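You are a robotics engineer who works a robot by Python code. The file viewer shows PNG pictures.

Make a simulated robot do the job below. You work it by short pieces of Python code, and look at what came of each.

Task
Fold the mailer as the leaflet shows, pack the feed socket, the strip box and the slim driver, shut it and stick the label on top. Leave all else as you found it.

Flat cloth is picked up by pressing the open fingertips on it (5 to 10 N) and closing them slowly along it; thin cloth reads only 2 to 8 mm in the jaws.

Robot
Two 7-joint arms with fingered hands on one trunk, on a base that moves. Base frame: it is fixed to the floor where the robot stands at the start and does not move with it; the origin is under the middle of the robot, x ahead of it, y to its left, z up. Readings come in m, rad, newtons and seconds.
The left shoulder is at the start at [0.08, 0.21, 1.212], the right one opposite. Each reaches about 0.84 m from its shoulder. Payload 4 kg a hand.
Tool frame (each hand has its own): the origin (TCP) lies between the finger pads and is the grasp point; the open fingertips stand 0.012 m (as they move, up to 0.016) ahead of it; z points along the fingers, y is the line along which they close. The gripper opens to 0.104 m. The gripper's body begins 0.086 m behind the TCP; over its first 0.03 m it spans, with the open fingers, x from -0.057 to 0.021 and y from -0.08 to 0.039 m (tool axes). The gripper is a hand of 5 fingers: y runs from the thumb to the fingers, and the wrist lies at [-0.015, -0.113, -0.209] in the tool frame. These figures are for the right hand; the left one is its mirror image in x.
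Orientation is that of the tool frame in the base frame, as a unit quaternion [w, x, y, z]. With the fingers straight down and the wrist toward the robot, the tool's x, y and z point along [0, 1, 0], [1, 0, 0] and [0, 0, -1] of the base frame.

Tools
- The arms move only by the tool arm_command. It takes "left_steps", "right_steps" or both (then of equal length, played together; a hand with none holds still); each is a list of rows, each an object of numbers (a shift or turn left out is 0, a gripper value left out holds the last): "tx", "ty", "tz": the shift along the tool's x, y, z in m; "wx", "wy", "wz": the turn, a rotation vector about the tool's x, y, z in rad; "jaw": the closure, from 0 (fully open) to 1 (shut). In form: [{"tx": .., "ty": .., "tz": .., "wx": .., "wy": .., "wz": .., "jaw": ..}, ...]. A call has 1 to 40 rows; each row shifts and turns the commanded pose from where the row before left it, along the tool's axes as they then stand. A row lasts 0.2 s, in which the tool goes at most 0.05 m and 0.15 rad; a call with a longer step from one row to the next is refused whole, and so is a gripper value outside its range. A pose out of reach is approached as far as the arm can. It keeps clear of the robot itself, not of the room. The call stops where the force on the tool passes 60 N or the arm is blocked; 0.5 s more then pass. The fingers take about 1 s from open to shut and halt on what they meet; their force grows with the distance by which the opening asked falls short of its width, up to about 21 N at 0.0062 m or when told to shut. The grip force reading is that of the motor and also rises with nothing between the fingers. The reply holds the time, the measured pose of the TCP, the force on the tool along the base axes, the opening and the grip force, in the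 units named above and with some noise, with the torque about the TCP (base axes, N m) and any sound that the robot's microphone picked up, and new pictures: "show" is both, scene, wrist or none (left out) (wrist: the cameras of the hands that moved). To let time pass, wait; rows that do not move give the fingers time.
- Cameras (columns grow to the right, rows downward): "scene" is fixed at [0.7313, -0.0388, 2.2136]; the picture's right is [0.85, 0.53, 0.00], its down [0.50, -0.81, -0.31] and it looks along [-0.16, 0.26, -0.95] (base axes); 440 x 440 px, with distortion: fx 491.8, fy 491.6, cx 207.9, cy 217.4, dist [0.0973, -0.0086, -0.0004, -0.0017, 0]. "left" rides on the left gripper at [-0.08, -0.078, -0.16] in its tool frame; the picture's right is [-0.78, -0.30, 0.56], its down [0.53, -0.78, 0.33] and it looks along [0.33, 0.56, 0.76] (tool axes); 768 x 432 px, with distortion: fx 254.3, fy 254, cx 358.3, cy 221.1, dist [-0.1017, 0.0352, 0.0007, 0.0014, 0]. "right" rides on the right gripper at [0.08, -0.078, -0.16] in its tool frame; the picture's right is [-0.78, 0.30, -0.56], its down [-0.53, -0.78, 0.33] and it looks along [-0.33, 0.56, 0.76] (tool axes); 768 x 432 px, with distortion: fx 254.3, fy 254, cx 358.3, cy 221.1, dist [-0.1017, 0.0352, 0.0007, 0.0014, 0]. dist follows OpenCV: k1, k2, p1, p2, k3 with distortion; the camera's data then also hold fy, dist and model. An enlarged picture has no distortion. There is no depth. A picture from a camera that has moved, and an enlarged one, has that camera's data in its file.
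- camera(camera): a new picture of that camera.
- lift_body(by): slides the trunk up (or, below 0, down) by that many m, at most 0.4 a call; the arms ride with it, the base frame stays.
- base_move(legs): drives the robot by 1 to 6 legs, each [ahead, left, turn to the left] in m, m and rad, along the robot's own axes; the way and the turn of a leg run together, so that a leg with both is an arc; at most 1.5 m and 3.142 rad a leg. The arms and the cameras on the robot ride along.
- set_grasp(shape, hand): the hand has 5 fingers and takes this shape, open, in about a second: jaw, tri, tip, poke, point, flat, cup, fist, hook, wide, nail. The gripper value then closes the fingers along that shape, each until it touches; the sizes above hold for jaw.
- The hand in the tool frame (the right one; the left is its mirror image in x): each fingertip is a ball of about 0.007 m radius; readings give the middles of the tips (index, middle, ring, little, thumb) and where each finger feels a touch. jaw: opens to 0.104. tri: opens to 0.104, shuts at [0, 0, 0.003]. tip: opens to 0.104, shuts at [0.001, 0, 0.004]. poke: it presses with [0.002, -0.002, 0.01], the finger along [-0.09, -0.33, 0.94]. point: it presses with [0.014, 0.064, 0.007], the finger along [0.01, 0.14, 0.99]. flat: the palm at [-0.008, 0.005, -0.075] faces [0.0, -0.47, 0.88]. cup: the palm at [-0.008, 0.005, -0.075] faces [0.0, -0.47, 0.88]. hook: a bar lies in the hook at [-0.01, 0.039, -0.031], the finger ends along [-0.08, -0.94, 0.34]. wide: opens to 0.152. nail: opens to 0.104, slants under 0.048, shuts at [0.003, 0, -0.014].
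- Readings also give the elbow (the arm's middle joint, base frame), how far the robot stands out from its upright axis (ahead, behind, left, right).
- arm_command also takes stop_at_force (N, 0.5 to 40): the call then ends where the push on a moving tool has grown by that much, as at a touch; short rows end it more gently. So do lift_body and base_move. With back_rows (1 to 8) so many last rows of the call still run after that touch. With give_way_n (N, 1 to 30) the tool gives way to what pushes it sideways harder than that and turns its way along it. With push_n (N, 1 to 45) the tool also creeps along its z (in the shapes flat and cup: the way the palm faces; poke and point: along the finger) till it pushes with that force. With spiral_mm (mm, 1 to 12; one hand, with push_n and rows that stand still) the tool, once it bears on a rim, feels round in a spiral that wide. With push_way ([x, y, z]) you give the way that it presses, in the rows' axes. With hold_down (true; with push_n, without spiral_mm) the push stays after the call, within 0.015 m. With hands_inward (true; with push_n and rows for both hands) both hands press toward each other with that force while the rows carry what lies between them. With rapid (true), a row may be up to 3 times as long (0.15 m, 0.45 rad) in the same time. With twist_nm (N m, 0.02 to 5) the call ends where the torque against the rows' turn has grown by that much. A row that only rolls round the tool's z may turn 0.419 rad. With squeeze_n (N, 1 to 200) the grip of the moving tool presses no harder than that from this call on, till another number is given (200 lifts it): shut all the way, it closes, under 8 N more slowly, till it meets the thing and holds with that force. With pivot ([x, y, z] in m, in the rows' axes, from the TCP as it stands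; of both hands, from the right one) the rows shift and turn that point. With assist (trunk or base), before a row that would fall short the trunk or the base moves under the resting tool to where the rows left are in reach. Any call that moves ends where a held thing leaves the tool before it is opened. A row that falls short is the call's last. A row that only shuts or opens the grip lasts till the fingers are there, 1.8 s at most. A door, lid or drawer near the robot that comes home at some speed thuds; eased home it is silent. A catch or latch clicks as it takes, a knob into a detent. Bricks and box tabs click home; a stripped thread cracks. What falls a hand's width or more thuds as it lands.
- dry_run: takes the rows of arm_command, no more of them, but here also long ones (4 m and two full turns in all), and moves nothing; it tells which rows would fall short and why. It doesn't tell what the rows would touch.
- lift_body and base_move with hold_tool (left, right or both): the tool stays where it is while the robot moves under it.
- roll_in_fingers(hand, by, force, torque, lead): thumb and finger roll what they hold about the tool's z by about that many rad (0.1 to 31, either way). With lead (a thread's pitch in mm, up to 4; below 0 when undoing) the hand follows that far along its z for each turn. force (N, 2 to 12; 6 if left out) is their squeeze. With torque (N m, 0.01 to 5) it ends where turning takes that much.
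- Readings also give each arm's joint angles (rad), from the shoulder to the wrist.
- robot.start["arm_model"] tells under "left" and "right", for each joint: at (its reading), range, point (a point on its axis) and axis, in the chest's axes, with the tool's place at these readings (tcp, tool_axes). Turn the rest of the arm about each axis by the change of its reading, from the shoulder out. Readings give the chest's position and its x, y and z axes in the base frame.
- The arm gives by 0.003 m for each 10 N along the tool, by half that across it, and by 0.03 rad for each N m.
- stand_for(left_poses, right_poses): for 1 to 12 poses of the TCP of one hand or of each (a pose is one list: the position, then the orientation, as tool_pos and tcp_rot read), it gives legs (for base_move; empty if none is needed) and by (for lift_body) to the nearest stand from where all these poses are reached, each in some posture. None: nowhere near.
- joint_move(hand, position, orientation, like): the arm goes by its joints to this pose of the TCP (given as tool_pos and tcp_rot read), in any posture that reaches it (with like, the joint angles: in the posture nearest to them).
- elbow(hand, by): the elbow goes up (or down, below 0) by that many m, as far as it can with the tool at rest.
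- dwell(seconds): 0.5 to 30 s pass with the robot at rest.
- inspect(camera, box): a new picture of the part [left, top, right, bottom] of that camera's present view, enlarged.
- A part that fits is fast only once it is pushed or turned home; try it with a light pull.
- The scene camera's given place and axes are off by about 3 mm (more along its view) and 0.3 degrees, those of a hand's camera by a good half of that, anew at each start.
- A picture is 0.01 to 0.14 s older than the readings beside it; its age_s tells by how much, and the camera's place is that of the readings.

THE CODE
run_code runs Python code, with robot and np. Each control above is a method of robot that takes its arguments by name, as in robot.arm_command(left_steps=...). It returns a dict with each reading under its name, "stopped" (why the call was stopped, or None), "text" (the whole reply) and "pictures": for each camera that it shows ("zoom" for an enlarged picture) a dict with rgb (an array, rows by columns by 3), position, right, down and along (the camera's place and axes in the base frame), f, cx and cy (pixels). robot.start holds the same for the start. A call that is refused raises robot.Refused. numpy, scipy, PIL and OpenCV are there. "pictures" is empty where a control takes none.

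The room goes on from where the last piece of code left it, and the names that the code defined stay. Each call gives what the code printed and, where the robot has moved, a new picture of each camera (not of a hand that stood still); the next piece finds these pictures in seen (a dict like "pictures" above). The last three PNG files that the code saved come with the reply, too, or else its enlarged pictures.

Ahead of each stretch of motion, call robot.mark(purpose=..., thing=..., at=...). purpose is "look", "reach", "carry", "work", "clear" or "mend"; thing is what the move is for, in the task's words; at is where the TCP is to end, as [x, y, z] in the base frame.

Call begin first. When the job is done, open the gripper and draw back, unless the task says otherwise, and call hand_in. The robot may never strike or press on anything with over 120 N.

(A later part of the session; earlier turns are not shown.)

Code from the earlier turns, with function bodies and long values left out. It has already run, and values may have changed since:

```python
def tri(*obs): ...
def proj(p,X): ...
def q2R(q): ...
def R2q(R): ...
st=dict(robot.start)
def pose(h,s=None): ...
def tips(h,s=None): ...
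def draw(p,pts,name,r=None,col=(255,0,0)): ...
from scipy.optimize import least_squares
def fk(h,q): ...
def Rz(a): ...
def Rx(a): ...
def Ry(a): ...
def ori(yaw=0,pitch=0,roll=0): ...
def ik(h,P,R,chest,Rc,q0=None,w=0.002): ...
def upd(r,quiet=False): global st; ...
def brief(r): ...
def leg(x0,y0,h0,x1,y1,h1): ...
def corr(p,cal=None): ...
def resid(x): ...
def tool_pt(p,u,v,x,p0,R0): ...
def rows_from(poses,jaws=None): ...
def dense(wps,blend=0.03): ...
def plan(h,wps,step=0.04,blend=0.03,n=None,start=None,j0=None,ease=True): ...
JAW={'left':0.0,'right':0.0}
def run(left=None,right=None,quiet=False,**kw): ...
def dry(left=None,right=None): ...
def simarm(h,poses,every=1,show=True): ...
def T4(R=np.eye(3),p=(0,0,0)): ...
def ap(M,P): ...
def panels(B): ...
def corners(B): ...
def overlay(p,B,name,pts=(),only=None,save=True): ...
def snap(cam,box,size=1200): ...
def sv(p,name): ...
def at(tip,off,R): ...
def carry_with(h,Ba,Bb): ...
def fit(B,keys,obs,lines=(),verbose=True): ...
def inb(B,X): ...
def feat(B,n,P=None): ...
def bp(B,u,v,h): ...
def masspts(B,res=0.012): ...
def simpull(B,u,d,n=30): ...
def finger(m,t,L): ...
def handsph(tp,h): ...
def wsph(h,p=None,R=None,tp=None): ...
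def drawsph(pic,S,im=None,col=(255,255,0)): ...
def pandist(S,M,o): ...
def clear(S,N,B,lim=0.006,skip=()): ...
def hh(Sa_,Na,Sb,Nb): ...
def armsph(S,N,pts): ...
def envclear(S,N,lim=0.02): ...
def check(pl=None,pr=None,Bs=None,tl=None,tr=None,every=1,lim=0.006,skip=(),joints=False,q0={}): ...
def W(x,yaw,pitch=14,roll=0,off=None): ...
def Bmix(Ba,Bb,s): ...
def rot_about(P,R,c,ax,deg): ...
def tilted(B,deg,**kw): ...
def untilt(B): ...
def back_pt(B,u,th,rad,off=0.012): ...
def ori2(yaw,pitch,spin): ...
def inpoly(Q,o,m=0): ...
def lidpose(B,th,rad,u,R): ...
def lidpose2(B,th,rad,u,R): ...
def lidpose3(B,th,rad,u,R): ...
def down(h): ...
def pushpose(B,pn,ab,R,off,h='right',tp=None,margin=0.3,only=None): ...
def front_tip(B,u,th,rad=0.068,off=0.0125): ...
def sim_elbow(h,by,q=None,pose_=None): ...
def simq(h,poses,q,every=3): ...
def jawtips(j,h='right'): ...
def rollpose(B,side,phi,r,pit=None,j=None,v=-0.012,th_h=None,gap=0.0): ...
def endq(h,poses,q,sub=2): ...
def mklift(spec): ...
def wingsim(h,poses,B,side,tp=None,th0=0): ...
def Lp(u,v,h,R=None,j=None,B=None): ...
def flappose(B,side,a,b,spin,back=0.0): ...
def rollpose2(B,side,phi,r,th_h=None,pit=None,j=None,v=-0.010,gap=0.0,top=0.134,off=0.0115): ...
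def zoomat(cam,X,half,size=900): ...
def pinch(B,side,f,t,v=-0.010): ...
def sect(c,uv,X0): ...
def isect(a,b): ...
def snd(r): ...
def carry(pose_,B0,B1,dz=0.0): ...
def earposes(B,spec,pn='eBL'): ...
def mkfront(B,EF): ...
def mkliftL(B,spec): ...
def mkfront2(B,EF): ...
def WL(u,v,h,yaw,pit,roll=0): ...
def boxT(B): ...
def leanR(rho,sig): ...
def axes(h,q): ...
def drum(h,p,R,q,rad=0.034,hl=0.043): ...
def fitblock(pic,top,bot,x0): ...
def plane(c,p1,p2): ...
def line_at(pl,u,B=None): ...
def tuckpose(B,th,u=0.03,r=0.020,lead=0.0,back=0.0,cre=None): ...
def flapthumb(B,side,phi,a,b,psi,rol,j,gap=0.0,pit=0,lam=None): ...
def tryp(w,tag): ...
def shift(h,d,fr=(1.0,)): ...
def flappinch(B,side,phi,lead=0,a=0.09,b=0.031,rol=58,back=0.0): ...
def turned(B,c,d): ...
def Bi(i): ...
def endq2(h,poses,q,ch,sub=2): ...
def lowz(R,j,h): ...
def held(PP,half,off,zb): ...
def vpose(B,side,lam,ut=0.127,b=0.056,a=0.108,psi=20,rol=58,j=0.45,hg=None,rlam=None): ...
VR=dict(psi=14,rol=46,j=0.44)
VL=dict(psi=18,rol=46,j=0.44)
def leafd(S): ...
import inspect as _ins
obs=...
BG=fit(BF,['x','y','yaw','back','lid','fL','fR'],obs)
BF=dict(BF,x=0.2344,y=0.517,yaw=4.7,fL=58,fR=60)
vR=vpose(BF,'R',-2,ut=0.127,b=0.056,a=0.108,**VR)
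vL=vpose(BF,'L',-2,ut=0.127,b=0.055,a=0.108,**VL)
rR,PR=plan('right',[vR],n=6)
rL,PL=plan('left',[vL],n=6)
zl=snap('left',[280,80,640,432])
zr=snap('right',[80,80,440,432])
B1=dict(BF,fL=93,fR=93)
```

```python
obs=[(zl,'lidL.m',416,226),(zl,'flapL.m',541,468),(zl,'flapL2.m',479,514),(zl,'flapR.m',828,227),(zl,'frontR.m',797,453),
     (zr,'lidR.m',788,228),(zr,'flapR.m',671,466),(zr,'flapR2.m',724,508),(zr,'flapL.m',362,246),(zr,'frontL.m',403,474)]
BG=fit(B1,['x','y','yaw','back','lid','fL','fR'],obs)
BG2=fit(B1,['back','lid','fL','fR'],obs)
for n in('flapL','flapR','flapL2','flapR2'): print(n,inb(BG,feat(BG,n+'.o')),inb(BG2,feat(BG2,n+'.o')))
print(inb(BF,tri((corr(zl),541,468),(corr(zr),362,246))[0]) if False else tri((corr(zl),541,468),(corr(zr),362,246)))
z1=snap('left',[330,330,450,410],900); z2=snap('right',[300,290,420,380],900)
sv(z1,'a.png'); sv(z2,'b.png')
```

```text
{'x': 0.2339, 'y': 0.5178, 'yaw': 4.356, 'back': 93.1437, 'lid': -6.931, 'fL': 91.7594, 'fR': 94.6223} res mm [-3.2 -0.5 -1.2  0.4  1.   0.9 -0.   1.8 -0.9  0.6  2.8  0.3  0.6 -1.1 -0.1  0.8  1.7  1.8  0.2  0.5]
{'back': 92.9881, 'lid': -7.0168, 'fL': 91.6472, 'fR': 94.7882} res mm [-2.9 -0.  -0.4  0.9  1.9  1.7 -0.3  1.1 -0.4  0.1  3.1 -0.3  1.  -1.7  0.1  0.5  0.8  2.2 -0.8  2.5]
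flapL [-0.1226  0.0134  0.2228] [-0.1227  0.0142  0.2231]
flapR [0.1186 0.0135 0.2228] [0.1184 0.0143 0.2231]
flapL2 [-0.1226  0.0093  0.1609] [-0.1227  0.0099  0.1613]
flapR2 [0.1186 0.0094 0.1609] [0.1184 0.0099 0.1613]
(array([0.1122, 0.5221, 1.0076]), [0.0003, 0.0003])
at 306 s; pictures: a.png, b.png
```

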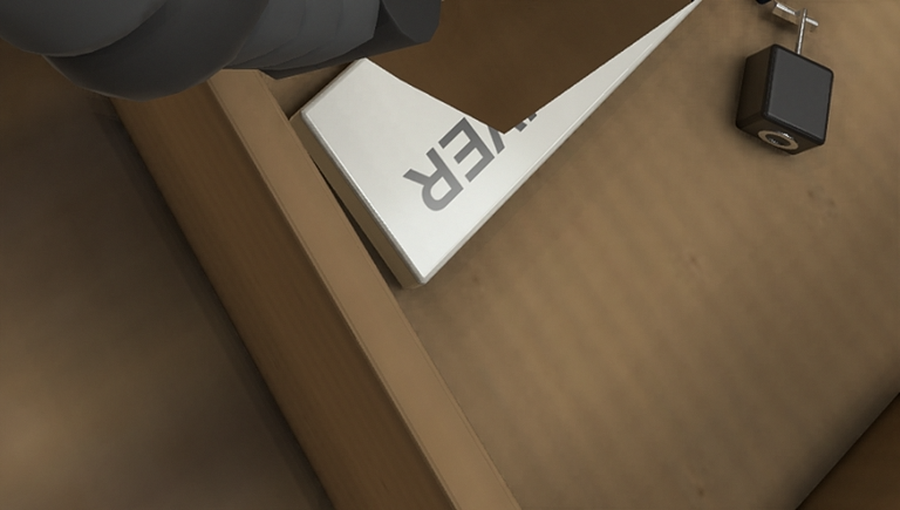

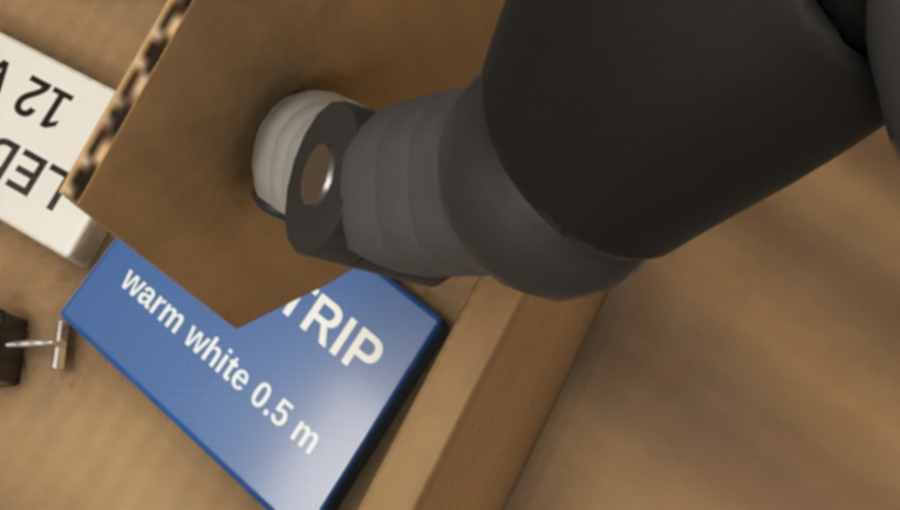

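```python
BF=dict(BG,x=0.2342,y=0.5174,yaw=4.6,back=92.5,lid=-6.5)
HG=(0.086,0.087)
def vp(side,lam,a,b,ut):
    V=VR if side=='R' else VL
    return vpose(BF,side,lam,ut=ut,b=b,a=a,rlam=lam+2,**V)
print(vp('R',-4,0.104,0.0574,0.127)[0]-vR[0], vp('L',-4,0.104,0.0564,0.127)[0]-vL[0])
lams=[-1,4,10,16,22,26]
wR=[vp('R',l,np.interp(l,[-4,26],[0.104,0.099]),0.0574,0.1275) for l in lams]
wL=[vp('L',l,np.interp(l,[-4,26],[0.105,0.100]),0.0564,0.125) for l in lams]
PR=[vR[:2]]+[w[:2] for w in wR]; PL=[vL[:2]]+[w[:2] for w in wL]
rR=rows_from(PR,None); rL=rows_from(PL,None)
Bl=lambda l:dict(BF,lid=l-(BF['back']-90),fL=94,fR=94)
lams2=[32,38,44,50,55]
PR2=PR+[vp('R',l,np.interp(l,[26,55],[0.099,0.106]),0.0574,0.1275)[:2] for l in lams2]
PL2=PL+[vp('L',l,np.interp(l,[26,55],[0.100,0.106]),0.0564,0.125)[:2] for l in lams2]
LL=[-4]+lams+lams2
q=check(pl=PL2,pr=PR2,Bs=lambda i:Bl(LL[i]),lim=0.006,joints=True)
dry(left=rows_from(PL2,None),right=rows_from(PR2,None))
```

```text
[-0.     -0.0001 -0.0011] [-0.0001  0.0003 -0.0012]
0 idxtip-idxtip 189  | L: lid/idxtip(out)3 lid/midtip(out)5 fL/thumbtip(out)-0  [-0.32  0.41  0.54  1.44  0.7  -1.43 -0.12] | R: lid/idxtip(out)3 fR/thumbtip(out)-0  [-0.1   0.71  0.88  1.15  0.44 -1.79 -0.56]
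1 idxtip-idxtip 187  | L: lid/idxtip(out)3 lid/midtip(out)6 fL/thumb(out)6 fL/thumbtip(out)-2  [-0.35  0.37  0.54  1.47  0.73 -1.39 -0.15] | R: lid/idxtip(out)3 fR/thumbtip(out)-0  [-0.11  0.67  0.9   1.19  0.48 -1.78 -0.6 ]
2 idxtip-idxtip 187  | L: lid/idxtip(out)3 lid/midtip(out)6 fL/thumb(out)6 fL/thumbtip(out)-2  [-0.37  0.28  0.54  1.54  0.78 -1.31 -0.22] | R: lid/idxtip(out)3 fR/thumbtip(out)-0  [-0.15  0.61  0.94  1.26  0.56 -1.77 -0.66]
3 idxtip-idxtip 187  | L: lid/idxtip(out)3 lid/midtip(out)6 fL/thumb(out)6 fL/thumbtip(out)-2  [-0.41  0.19  0.54  1.59  0.86 -1.2  -0.3 ] | R: lid/idxtip(out)3 fR/thumbtip(out)-0  [-0.19  0.54  0.99  1.31  0.66 -1.74 -0.75]
4 idxtip-idxtip 187  | L: lid/idxtip(out)3 lid/midtip(out)6 fL/thumb(out)6 fL/thumbtip(out)-2  [-0.43  0.09  0.53  1.63  0.96 -1.09 -0.41] | R: lid/idxtip(out)3 fR/thumbtip(out)-0  [-0.22  0.48  1.04  1.35  0.76 -1.72 -0.84]
5 idxtip-idxtip 187  | L: lid/idxtip(out)3 lid/midtip(out)6 fL/thumb(out)6 fL/thumbtip(out)-2  [-0.45  0.    0.51  1.65  1.07 -0.97 -0.55] | R: lid/idxtip(out)3 fR/thumbtip(out)-0  [-0.26  0.41  1.09  1.36  0.88 -1.69 -0.95]
6 idxtip-idxtip 187  | L: lid/idxtip(out)3 lid/midtip(out)6 fL/thumb(out)6 fL/thumbtip(out)-2  [-0.46 -0.05  0.49  1.65  1.16 -0.89 -0.67] | R: lid/idxtip(out)3 fR/thumbtip(out)-0  [-0.29  0.37  1.12  1.36  0.95 -1.67 -1.02]
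7 idxtip-idxtip 187  | L: lid/idxtip(out)3 lid/midtip(out)6 fL/thumb(out)6 fL/thumbtip(out)-2  [-0.47 -0.12  0.46  1.64  1.32 -0.79 -0.87] | R: lid/idxtip(out)3 fR/thumbtip(out)-0  [-0.33  0.31  1.16  1.35  1.06 -1.64 -1.14]
8 idxtip-idxtip 187  | L: lid/idxtip(out)3 lid/midtip(out)6 fL/thumb(out)6 fL/thumbtip(out)-2  [-0.45 -0.18  0.41  1.62  1.52 -0.72 -1.13] | R: lid/idxtip(out)3 fR/thumbtip(out)-0  [-0.36  0.26  1.2   1.32  1.18 -1.63 -1.26]
9 idxtip-idxtip 187  | L: lid/idxtip(out)3 lid/midtip(out)6 fL/thumb(out)6 fL/thumbtip(out)-2  [-0.41 -0.22  0.36  1.57  1.73 -0.7  -1.41] | R: lid/idxtip(out)2 fR/thumbtip(out)-0  [-0.39  0.22  1.24  1.28  1.28 -1.63 -1.4 ]
10 idxtip-idxtip 187  | L: lid/idxtip(out)2 lid/midtip(out)5 fL/thumb(out)6 fL/thumbtip(out)-2  [-0.36 -0.24  0.29  1.51  1.93 -0.74 -1.7 ] | R: lid/idxtip(out)2 fR/thumbtip(out)-0  [-0.39  0.2   1.26  1.21  1.35 -1.66 -1.55]
11 idxtip-idxtip 187  | L: lid/idxtip(out)2 lid/midtip(out)5 fL/thumb(out)6 fL/thumbtip(out)-2 oL/thumbtip(in)5 bL/thumbtip(out)1 iL/thumbtip(in)4  [-0.31 -0.25  0.25  1.45  2.06 -0.79 -1.91] | R: lid/idxtip(out)2 fR/thumbtip(out)0 oR/thumbtip(in)3 bR/thumbtip(out)-0 iR/thumbtip(in)3  [-0.37  0.2   1.27  1.14  1.39 -1.7  -1.68]
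every row is in reach
at 306 s; pictures: scene
```

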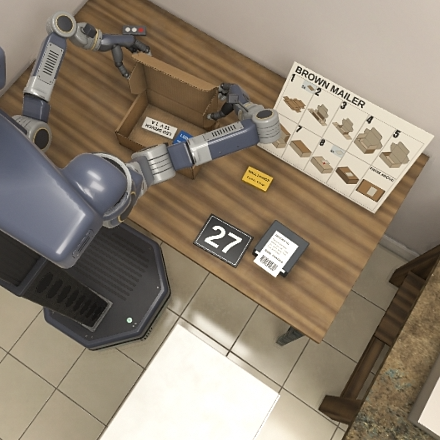

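```python
robot.mark(purpose='work',thing='mailer lid',at=[float(x) for x in PR[-1][0]])
r=run(left=rL,right=rR)
for h in('left','right'): print(h,np.array([inb(BF,t) for t in tips(h)]).round(4).tolist())
zl=snap('left',[280,60,660,432]); zr=snap('right',[60,60,440,432])
B1=Bl(24)
overlay(zl,B1,'ol.png'); overlay(zr,B1,'or.png')
```

```text
t=308.1 stopped=None
  l p=[0.1162, 0.5314, 0.9523] F=[-2.0, 1.7, 0.7] w=0.0588 g=0.0 elbow=[-0.0524, 0.1008, 1.0142]
  r p=[0.3527, 0.5483, 0.953] F=[1.2, -0.4, 0.5] w=0.0582 g=0.0 elbow=[0.3286, 0.2268, 1.0308]
  > left_touch: [[-0.0074, 0.032, 0.005], -, -, -, [-0.0046, -0.0355, 0.008]]
  > right_touch: [[0.0078, 0.0306, 0.0045], -, -, -, [0.0045, -0.0364, 0.0089]]
  > left joints allow a turn about the tool's z of: [2.793, -2.443]
  > right joints allow a turn about the tool's z of: [4.363, -2.094]
left [[-0.099, 0.054, 0.1866], [-0.1105, 0.0594, 0.1773], [-0.1233, 0.0693, 0.1709], [-0.1404, 0.0763, 0.1727], [-0.1257, -0.0087, 0.1504]]
right [[0.1048, 0.052, 0.1882], [0.1167, 0.0582, 0.1787], [0.1298, 0.0651, 0.1724], [0.1475, 0.0729, 0.173], [0.1266, -0.0096, 0.1523]]
at 308 s; pictures: scene, right, left, ol.png, or.png
```

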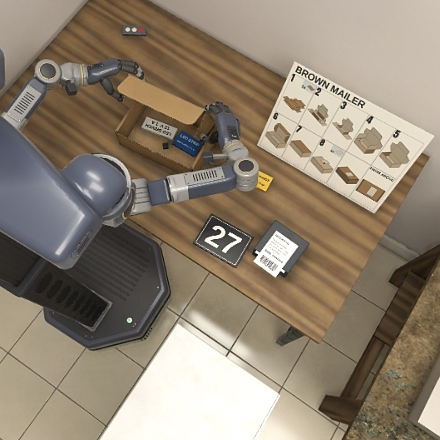

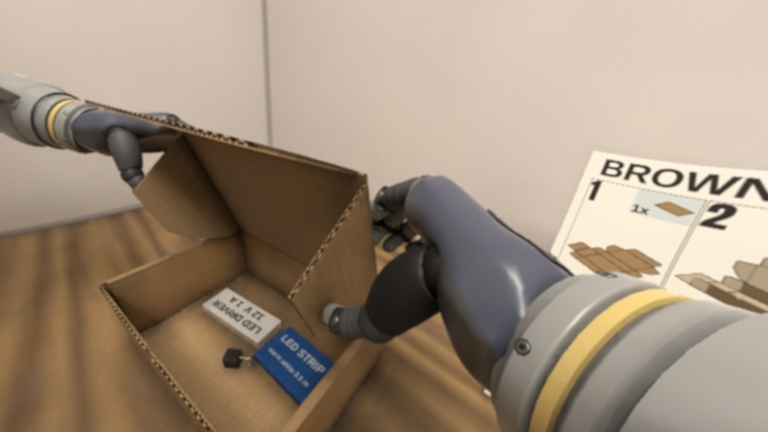

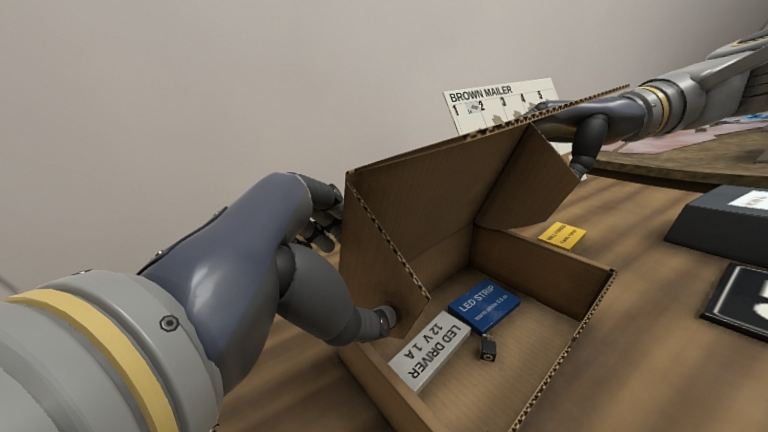

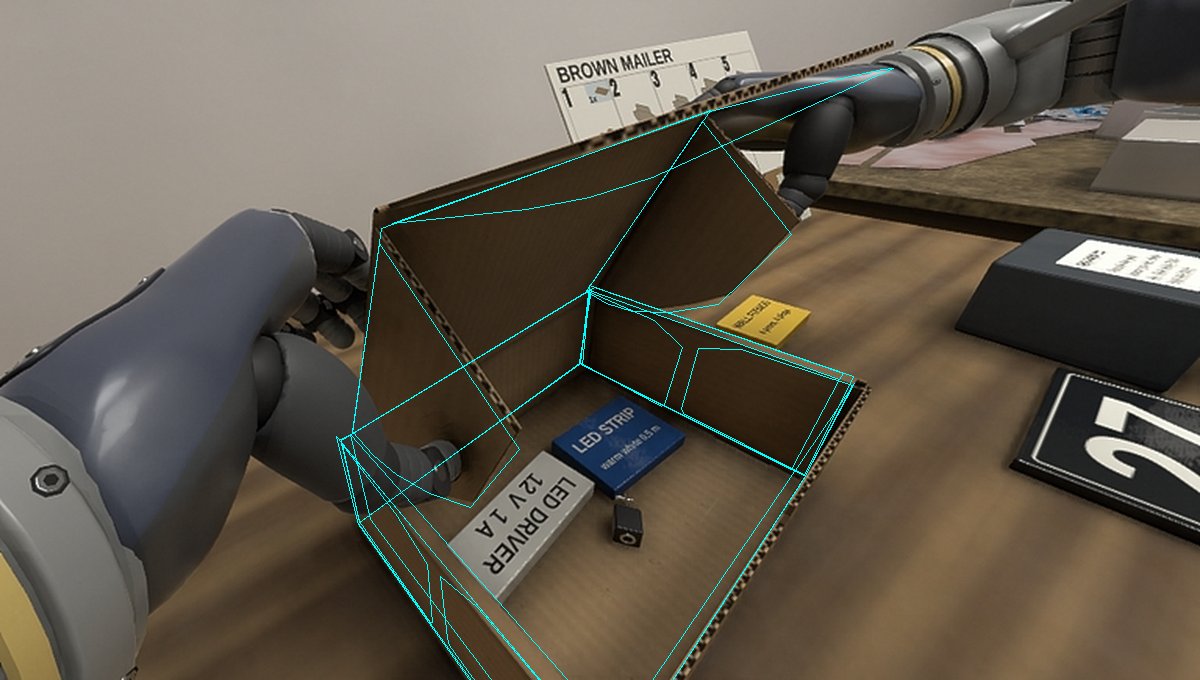

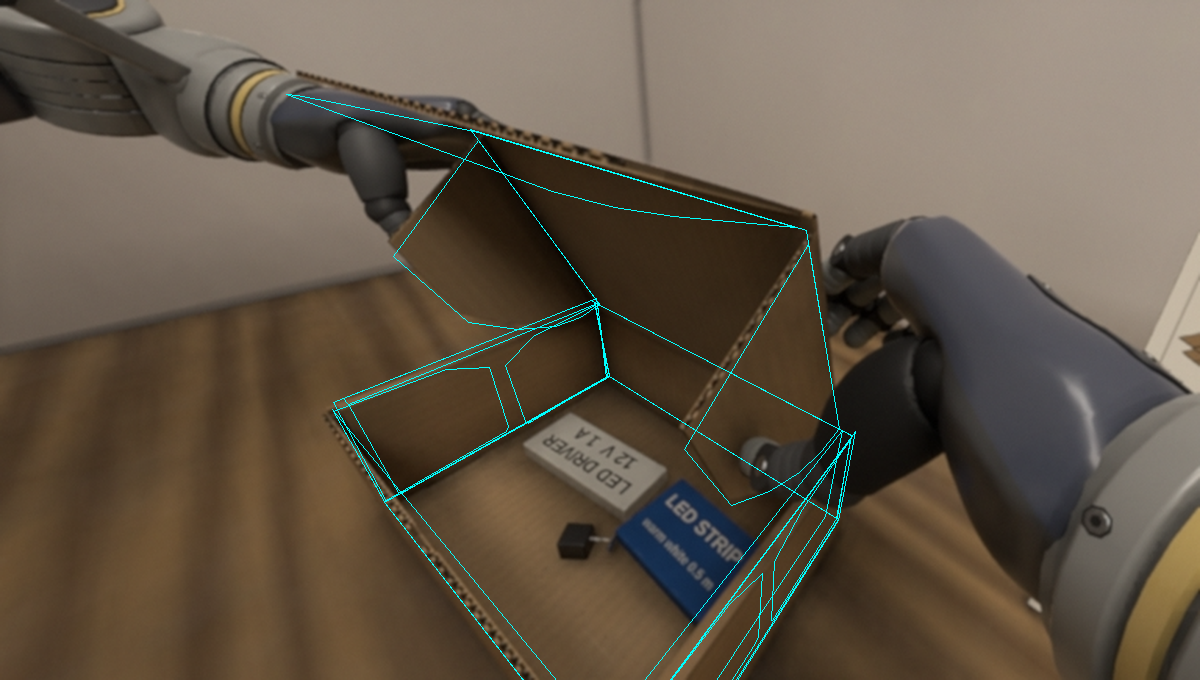

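```python
obs=[(zl,'lidL.m',377,209),(zl,'flapL.m',521,432),(zl,'flapR.m',798,221),(zl,'flapR2.m',724,300),(zl,'frontR.m',869,383),
     (zr,'lidR.m',813,215),(zr,'flapR.m',682,426),(zr,'flapL.m',389,240),(zr,'frontL.m',326,413)]
BG=fit(B1,['x','y','yaw','back','lid','fL','fR','tilt'],obs)
BG=fit(B1,['x','y','yaw','back','lid','fL','fR'],obs)
z1=snap('left',[450,190,570,260],900); z2=snap('right',[165,205,285,275],900)
sv(z1,'a.png'); sv(z2,'b.png'); overlay(zl,BG,'ol.png')
```

```text
{'x': 0.2375, 'y': 0.5142, 'yaw': 4.2604, 'back': 95.6206, 'lid': 14.2593, 'fL': 92.9864, 'fR': 98.7149, 'tilt': -0.4478} res mm [-0.4  0.2 -0.7 -0.6 -1.4  0.2  2.4 -0.8 -1.   0.9  3.6  0.9 -1.4  0.5 -0.2  1.2 -0.4  0.3]
{'x': 0.2371, 'y': 0.5147, 'yaw': 4.2433, 'back': 95.2087, 'lid': 14.5879, 'fL': 93.2357, 'fR': 98.5545} res mm [-0.5  0.  -0.7 -0.5 -1.3  0.4  2.1 -0.9 -1.2  1.7  3.1  0.6 -1.6  0.6 -0.2  1.3 -0.3  0.7]
at 308 s; pictures: a.png, b.png, ol.png
```

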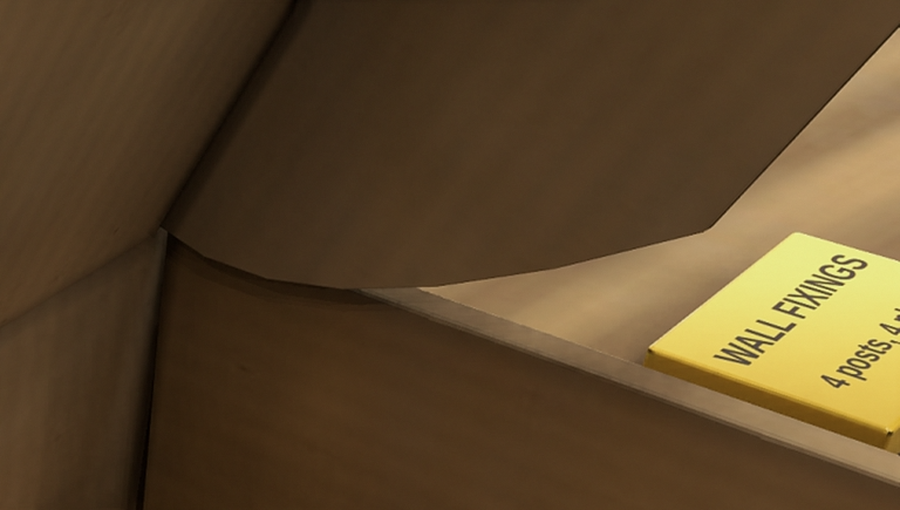

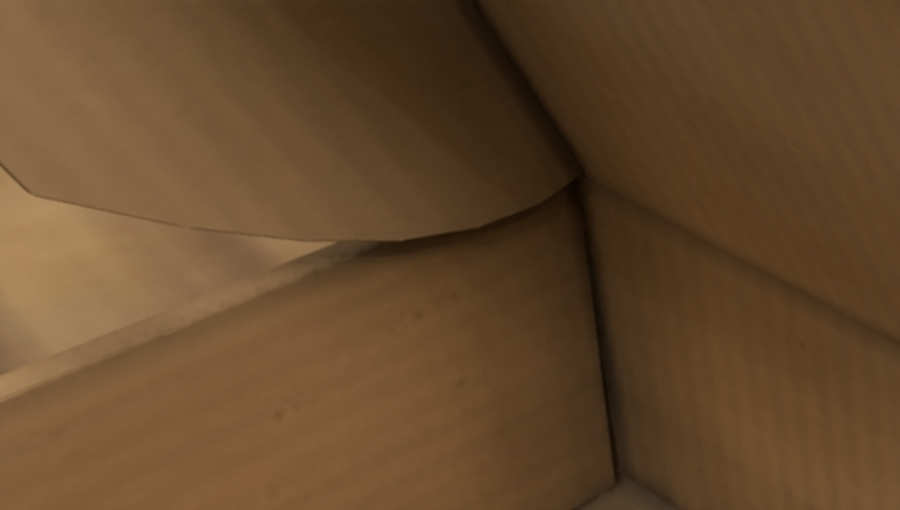

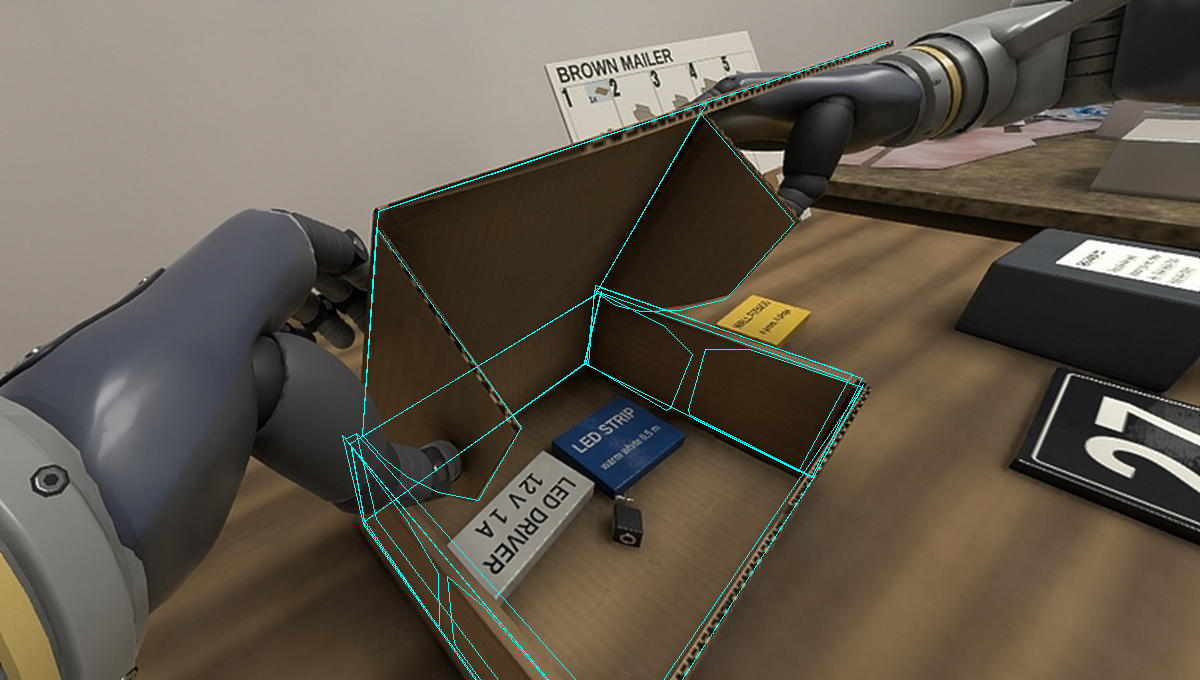

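```python
BF=dict(BG)
Bl=lambda l,**k:dict(BF,lid=l-(BF['back']-90),**dict(dict(fL=91,fR=91),**k))
hc=feat(BF,('lid',(0,0,-0.0015))); print('hinge',inb(BF,hc))
ux=boxT(BF)[:3,0]
cR,cL=PR[-1],PL[-1]
ds=[3,8,14,19,23,26]
oR=[0.001,0.0025,0.0025,0.003,0.004,0.0045]; oL=[0,0,0,0.0003,0.001,0.0015]
PR=[cR]+[(lambda t,o:(t[0]+ux*o,t[1]))(rot_about(cR[0],cR[1],hc,ux,d),o) for d,o in zip(ds,oR)]
PL=[cL]+[(lambda t,o:(t[0]-ux*o,t[1]))(rot_about(cL[0],cL[1],hc,ux,d),o) for d,o in zip(ds,oL)]
rR=rows_from(PR,None); rL=rows_from(PL,None)
LL=[19.8]+[19.8+d for d in ds]
qq=check(pl=PL,pr=PR,Bs=lambda i:Bl(LL[i]),lim=0.007,joints=True,every=3)
def tv(B,u=0.0,r=0.048,s=0.045,rol=20,gap=0.0,gapt=0.0,h='right'):
    "thumb on the tuck's outer face r below its crease, fingers on the lid s behind the crease"
    P=panels(B); Ml=P['lid'][0]; Mt=P['tuck'][0]
    xs=boxT(B)[:3,0]
    T=ap(Mt,[u,r,-0.003-0.0085-gapt]); Fp=ap(Ml,[u,0.167-s,-0.003-0.0085-gap])
    d=Fp-T; dist=np.linalg.norm(d); pit=np.degrees(np.arctan2(d[2],d@boxT(B)[:3,1]))
    def mk(x):
        R=Rz(B['yaw'])@Rx(x[0])@ori(x[1],0,rol); j=x[2]; tp=jawtips(j,h); p=T-R@tp[4]
        return p,R,j,ap(np.linalg.inv(Ml),p+tp@R.T)
    def res(x):
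        p,R,j,Q=mk(x); zt=-0.0115-gap
        return [(Q[0,2]-zt)*1000,(Q[2,2]-zt+0.001)*300,(Q[1,1]-(0.167-s))*1000,x[1]*0.02]
    x=least_squares(res,[pit,0,1-(dist-0.015)/0.104]).x
    p,R,j,Q=mk(x); return p,R,float(j),x,Q
ch=np.array(st['chest position']);Rc=np.array(st['chest axes']).T
print(ch,st['stands out'])
for rol in(0,15,30):
    q=qq['right']; print('roll',rol)
    for lam,tau in((46,50),(48,70),(50,90),(54,112),(66,112)):
        B=Bl(lam,tuck=tau); p,R,j,x,Q=tv(B,rol=rol)
        q,e,pts=ik('right',p,R,ch,Rc,q)
        S,N=armsph(*wsph('right',p,R,jawtips(j)),pts)
        print(lam,tau,inb(B,p).round(3),x.round(2),Q[:4,2].round(4),q.round(2),round(e,4),clear(S,N,B,0.003))
```

```text
hinge [-0.      0.0819  0.0871]
0 idxtip-idxtip 187  | L: lid/idx(out)6 lid/idxtip(out)-0 lid/midtip(out)2 fL/thumb(out)4 fL/thumbtip(out)-4  [-0.47 -0.04  0.5   1.65  1.16 -0.89 -0.66] | R: lid/idxtip(out)1 lid/midtip(out)4 fR/thumb(out)1 fR/thumbtip(out)-8  [-0.28  0.38  1.12  1.36  0.94 -1.67 -1.03]
3 idxtip-idxtip 190  | L: lid/idx(out)6 lid/idxtip(out)-0 lid/midtip(out)2 fL/thumb(out)4 fL/thumbtip(out)-4  [-0.46 -0.19  0.41  1.59  1.59 -0.71 -1.22] | R: lid/idxtip(out)1 lid/midtip(out)4 fR/thumb(out)4 fR/thumbtip(out)-5  [-0.35  0.27  1.22  1.29  1.18 -1.65 -1.32]
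6 idxtip-idxtip 193  | L: lid/idxtip(out)-0 lid/midtip(out)1 fL/thumb(out)6 fL/thumbtip(out)-3 bL/thumbtip(out)6  [-0.36 -0.23  0.3   1.47  1.99 -0.76 -1.78] | R: lid/idxtip(out)1 lid/midtip(out)4 fR/thumb(out)6 fR/thumbtip(out)-3  [-0.33  0.24  1.26  1.16  1.32 -1.7  -1.61]
[0.1648 0.0582 1.3125] [0.56, 0.27, 0.297, 0.438]
roll 0
46 50 [ 0.007 -0.042  0.196] [-18.13  -8.47   0.22] [-0.0115 -0.0097 -0.0126 -0.0266] [-0.97  0.43  0.7   1.83 -0.44 -1.83  0.15] 0.0001 lid/idxtip(out)1 lid/midtip(out)-1 lid/ringtip(out)2 tuck/thumbtip(out)1
48 70 [ 0.005 -0.046  0.184] [-5.65 -6.16  0.28] [-0.0115 -0.0098 -0.0126 -0.0244] [-1.07  0.17  0.67  1.98 -0.33 -1.6   0.32] 0.0 lid/idxtip(out)1 lid/midtip(out)-1 lid/ringtip(out)2 tuck/thumbtip(out)1
50 90 [ 0.003 -0.046  0.172] [ 6.94 -4.59  0.35] [-0.0115 -0.0101 -0.0125 -0.0221] [-1.13 -0.1   0.57  2.05 -0.35 -1.31  0.58] 0.0 lid/idxtip(out)1 lid/midtip(out)-0 lid/ringtip(out)2 tuck/thumbtip(out)1
54 112 [ 0.002 -0.045  0.157] [22.78 -3.23  0.46] [-0.0115 -0.0104 -0.0125 -0.0194] [-1.16 -0.35  0.39  2.   -0.69 -0.98  1.03] 0.0 lid/idxtip(out)1 lid/midtip(out)-0 lid/ringtip(out)2 tuck/thumbtip(out)1
66 112 [ 0.002 -0.057  0.129] [34.78 -3.23  0.46] [-0.0115 -0.0104 -0.0125 -0.0194] [-1.23 -0.47  0.26  1.84 -1.19 -0.92  1.59] 0.0 lid/idxtip(out)1 lid/midtip(out)-0 lid/ringtip(out)2 tuck/thumbtip(out)1
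roll 15
46 50 [-0.016 -0.044  0.198] [-16.54  19.65   0.23] [-0.0115 -0.0095 -0.0122 -0.0258] [-0.83  0.44  0.88  1.81  0.11 -1.86 -0.25] 0.0001 lid/idxtip(out)1 lid/midtip(out)-1 lid/ringtip(out)2 tuck/thumbtip(out)1
48 70 [-0.009 -0.048  0.185] [-3.9  12.85  0.3 ] [-0.0115 -0.0097 -0.0123 -0.0238] [-0.97  0.12  0.85  1.99  0.24 -1.52 -0.04] 0.0 lid/idxtip(out)1 lid/midtip(out)-1 lid/ringtip(out)2 tuck/thumbtip(out)1
50 90 [-0.005 -0.048  0.173] [8.9  8.56 0.37] [-0.0115 -0.01   -0.0124 -0.0215] [-0.97 -0.21  0.66  2.06  0.23 -1.07  0.2 ] 0.0 lid/idxtip(out)1 lid/midtip(out)-0 lid/ringtip(out)2 tuck/thumbtip(out)1
54 112 [-0.003 -0.047  0.158] [25.07  5.22  0.48] [-0.0115 -0.0104 -0.0125 -0.0188] [-0.77 -0.44  0.32  2.01 -0.07 -0.5   0.46] 0.0001 lid/idxtip(out)1 lid/midtip(out)-0 lid/ringtip(out)2 tuck/thumbtip(out)1
66 112 [-0.003 -0.059  0.13 ] [37.07  5.22  0.48] [-0.0115 -0.0104 -0.0125 -0.0188] [-0.36 -0.53  0.01  1.84 -0.19 -0.01  0.36] 0.0001 lid/idxtip(out)1 lid/midtip(out)-0 lid/ringtip(out)2 tuck/thumbtip(out)1
roll 30
46 50 [-0.055 -0.046  0.199] [-15.2   52.11  -0.2 ] [-0.0117 -0.0087 -0.0109 -0.0275] [-0.36  0.53  0.44  1.36  0.64 -1.99 -0.46] 0.0001 lid/idxtip(out)1 lid/midtip(out)-2 lid/ringtip(out)0 tuck/thumbtip(out)1
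48 70 [-0.027 -0.049  0.186] [-2.36 33.3   0.19] [-0.0116 -0.0095 -0.012  -0.0246] [-0.41  0.24  0.49  1.73  0.66 -1.7  -0.36] 0.0 lid/idxtip(out)1 lid/midtip(out)-1 lid/ringtip(out)2 tuck/thumbtip(out)1
50 90 [-0.015 -0.049  0.174] [10.63 21.83  0.34] [-0.0115 -0.0099 -0.0123 -0.0218] [-0.42 -0.06  0.45  1.9   0.76 -1.27 -0.36] 0.0 lid/idxtip(out)1 lid/midtip(out)-1 lid/ringtip(out)2 tuck/thumbtip(out)1
54 112 [-0.007 -0.047  0.159] [27.1  13.1   0.47] [-0.0115 -0.0104 -0.0124 -0.0188] [-0.38 -0.34  0.32  1.9   1.02 -0.71 -0.64] 0.0 lid/idxtip(out)1 lid/midtip(out)-0 lid/ringtip(out)2 tuck/thumbtip(out)1
66 112 [-0.007 -0.06   0.131] [39.1  13.1   0.47] [-0.0115 -0.0104 -0.0124 -0.0188] [-0.19 -0.43  0.16  1.75  1.6  -0.59 -1.4 ] 0.0001 lid/idxtip(out)1 lid/midtip(out)-0 lid/ringtip(out)2 tuck/thumbtip(out)1
at 308 s; pictures: none, as the robot has not moved
```

```python
robot.mark(purpose='work',thing='mailer lid',at=[float(x) for x in PR[-1][0]])
r=run(left=rL,right=rR)
for h in('left','right'): print(h,np.array([inb(BF,t) for t in tips(h)]).round(4).tolist())
zl=snap('left',[280,40,680,432]); zr=snap('right',[40,40,440,432])
B1=Bl(46)
overlay(zl,B1,'ol.png'); overlay(zr,B1,'or.png')
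```

```text
t=309.8 stopped=None
  l p=[0.1172, 0.4985, 0.9193] F=[-0.1, 1.1, 2.2] w=0.0457 g=1.3 elbow=[-0.0721, 0.0477, 1.0262]
  r p=[0.3585, 0.5182, 0.9192] F=[0.2, 0.1, 1.8] w=0.0484 g=1.2 elbow=[0.3379, 0.1908, 1.019]
  > left_touch: [[-0.0083, 0.0269, 0.0055], -, -, -, [-0.0035, -0.0286, 0.0096]]
  > right_touch: [[0.0083, 0.0268, 0.0039], -, -, -, [0.0041, -0.0344, 0.012]]
  > left joints allow a turn about the tool's z of: [2.094, -1.92]
  > right joints allow a turn about the tool's z of: [0.873, -1.745]
left [[-0.1048, 0.0087, 0.1618], [-0.1175, 0.0179, 0.1537], [-0.1322, 0.0267, 0.1501], [-0.1479, 0.0321, 0.1542], [-0.1274, -0.0205, 0.1137]]
right [[0.107, 0.0104, 0.1614], [0.1183, 0.0214, 0.1548], [0.1328, 0.0289, 0.1501], [0.1507, 0.0348, 0.1535], [0.1276, -0.0223, 0.1104]]
at 310 s; pictures: scene, right, left, ol.png, or.png
```

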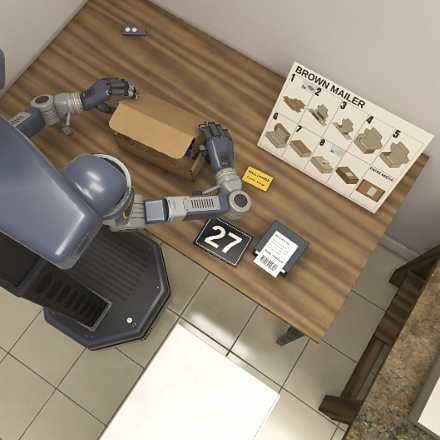

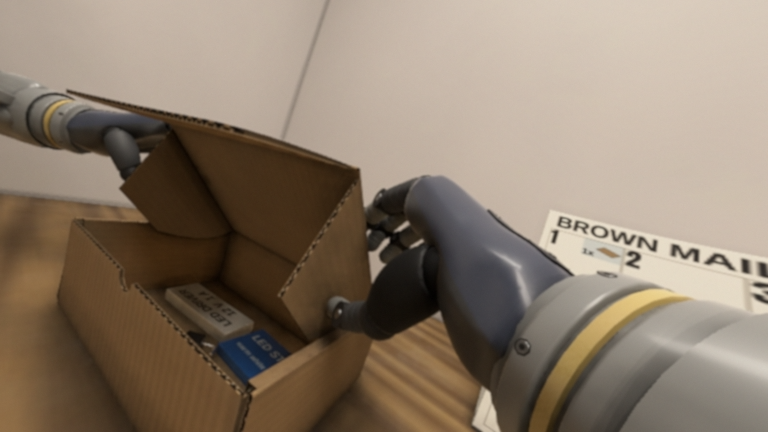

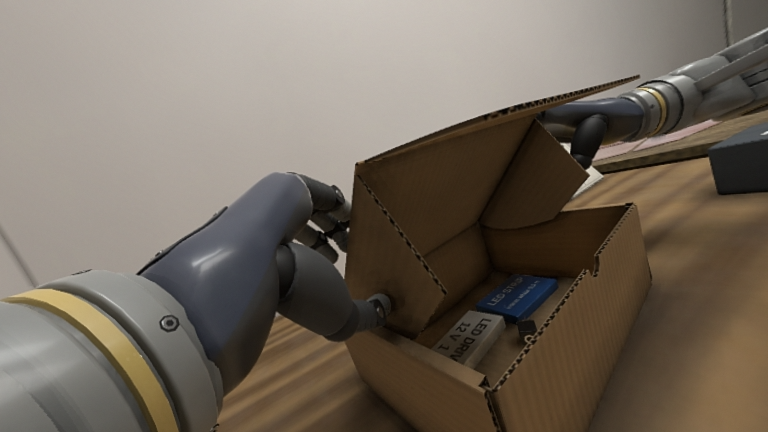

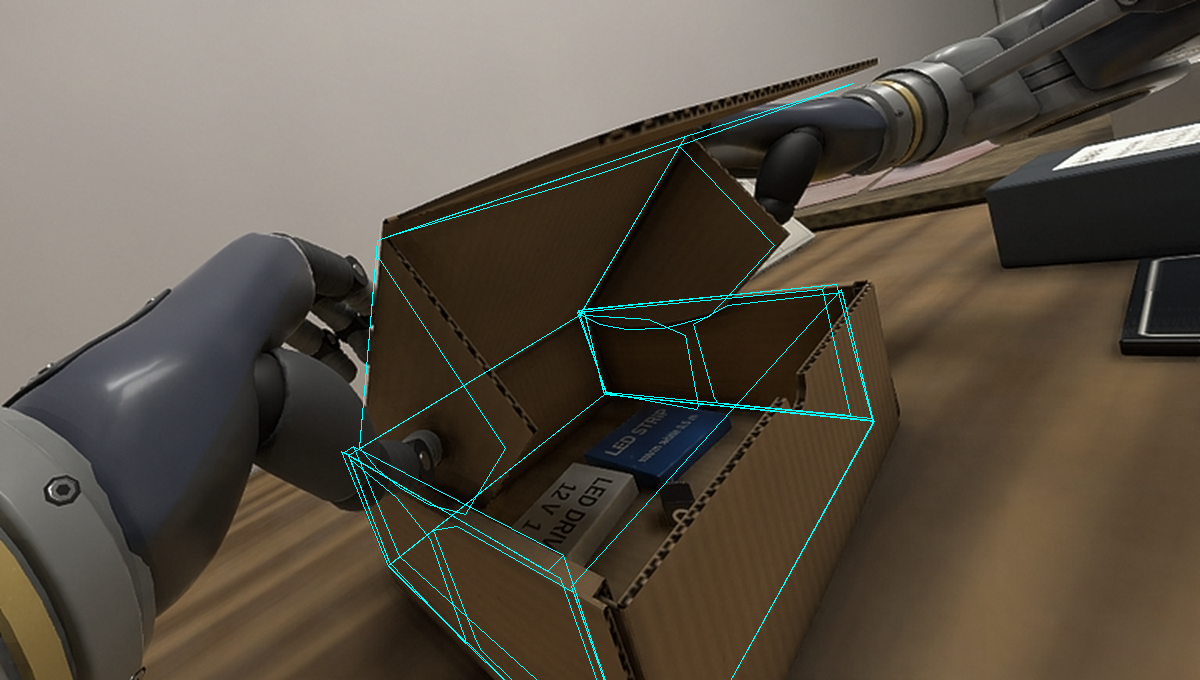

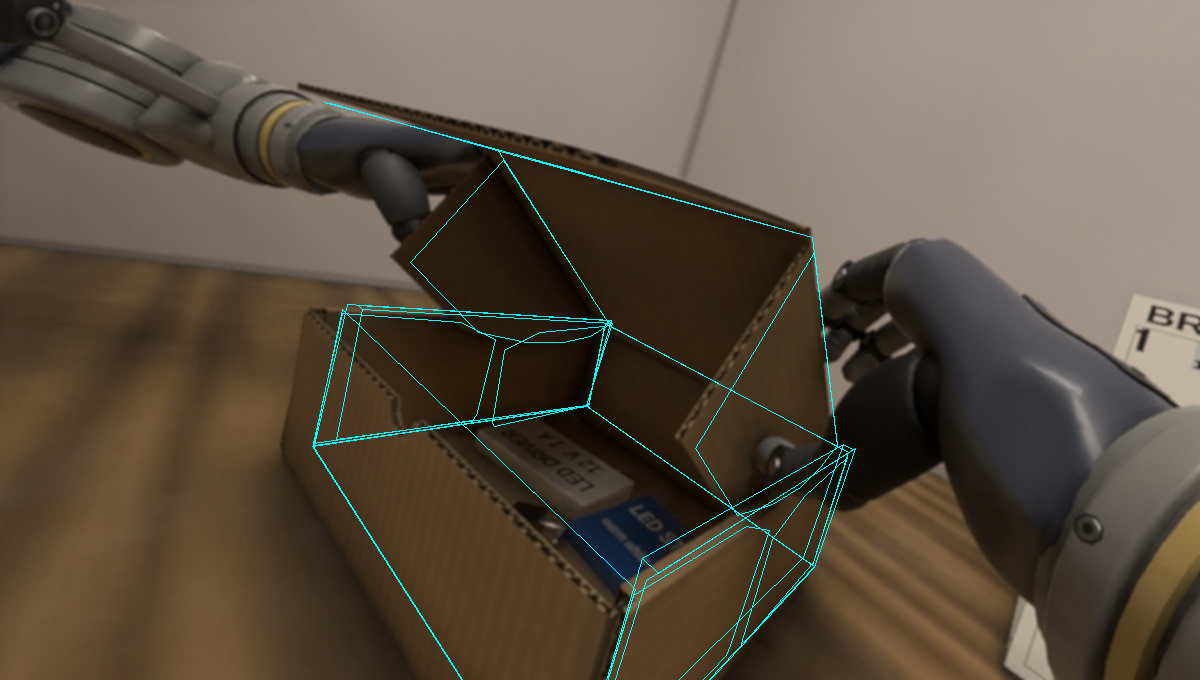

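```python
print(rR[-1],rL[-1],JAW)
print(r['text'])
obs=[(zl,'lidL.m',388,220),(zl,'flapL.m',536,431),(zl,'flapR.m',787,235),(zl,'frontR.m',866,284),(zl,'frontL.m',621,606),(zl,'baseFR.o',899,412),
     (zr,'lidR.m',808,231),(zr,'flapR.m',679,438),(zr,'flapL.m',393,256),(zr,'frontL.m',311,311),(zr,'frontR.m',615,611),(zr,'baseFL.o',282,455)]
BG=fit(B1,['x','y','yaw','back','lid','fL','fR','front','tilt'],obs)
BG=fit(B1,['x','y','yaw','back','lid','fL','fR','front'],obs)
overlay(zl,BG,'ol.png'); overlay(zr,BG,'or.png')
```

```text
{'tx': 4.8e-05, 'ty': -0.005125, 'tz': 0.001052, 'wx': -0.035133, 'wy': -0.012946, 'wz': -0.036601} {'tx': -0.000241, 'ty': -0.00515, 'tz': 0.001324, 'wx': -0.034763, 'wy': 0.015906, 'wz': 0.035778} {'left': 0.44, 'right': 0.44}
clock: 309.8
left_tool_pos: [0.1172, 0.4985, 0.9193]
left_tcp_rot: [0.265, 0.268, 0.849, 0.371]
left_wrist_force: [-0.1, 1.1, 2.2]
left_wrist_torque: [0.0, 0.0, 0.03]
left_gripper_width: 0.0457
left_gripper_force: 1.3
left_shape: jaw
left_fingertips: [[-0.0057, 0.0331, 0.0033], [0.0113, 0.0282, 0.0034], [0.0282, 0.0259, -0.0006], [0.0414, 0.0274, -0.0114], [0.001, -0.0272, 0.0032]]
left_touch: [[-0.0083, 0.0269, 0.0055], -, -, -, [-0.0035, -0.0286, 0.0096]]
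left_joint angles: [-0.391, -0.236, 0.325, 1.475, 2.004, -0.756, -1.789]
left_elbow: [-0.0721, 0.0477, 1.0262]
right_tool_pos: [0.3585, 0.5182, 0.9192]
right_tcp_rot: [-0.31, -0.311, 0.824, 0.357]
right_wrist_force: [0.2, 0.1, 1.8]
right_wrist_torque: [-0.01, -0.02, 0.01]
right_gripper_width: 0.0484
right_gripper_force: 1.2
right_shape: jaw
right_fingertips: [[0.0057, 0.032, 0.0036], [-0.0113, 0.0303, 0.0042], [-0.0274, 0.0273, 0.0], [-0.0425, 0.0288, -0.0118], [-0.0003, -0.0317, 0.0026]]
right_touch: [[0.0083, 0.0268, 0.0039], -, -, -, [0.0041, -0.0344, 0.012]]
right_joint angles: [-0.323, 0.23, 1.241, 1.164, 1.333, -1.696, -1.602]
right_elbow: [0.3379, 0.1908, 1.019]
left joints allow a turn about the tool's z of: [2.094, -1.92]
right joints allow a turn about the tool's z of: [0.873, -1.745]
trunk travel left (down, up): [-0.688, 0.152]
robot x, y, heading: [0.1684, 0.054, 1.577]
stands out: [0.514, 0.27, 0.294, 0.447]
chest position: [0.1649, 0.058, 1.3124]
chest axes: [[-0.0078, 1.0, -0.0016], [-1.0, -0.0078, 0.0002], [0.0002, 0.0016, 1.0]]
{'x': 0.2398, 'y': 0.5045, 'yaw': 4.9689, 'back': 95.705, 'lid': 38.8784, 'fL': 94.8053, 'fR': 95.4759, 'front': 89.3963, 'tilt': -0.6052} res mm [-0.4  1.1  0.5  0.4  0.2  1.   0.4 -0.1 -0.8 -1.6 -0.5  7.5  3.3 -2.1  0.1 -0.  -0.  -0.4 -0.2 -1.5 -0.1  0.3 -0.3  1.2]
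{'x': 0.2396, 'y': 0.5046, 'yaw': 4.9707, 'back': 94.9896, 'lid': 39.3657, 'fL': 94.882, 'fR': 95.3978, 'front': 90.0806} res mm [-0.3  0.8  0.5  0.4  0.2  1.   0.2  0.9 -0.7 -0.8 -0.6  8.4  3.1 -2.4  0.1  0.   0.  -0.4 -0.1 -0.6 -0.2  0.9 -0.3  2. ]
at 310 s; pictures: ol.png, or.png
```

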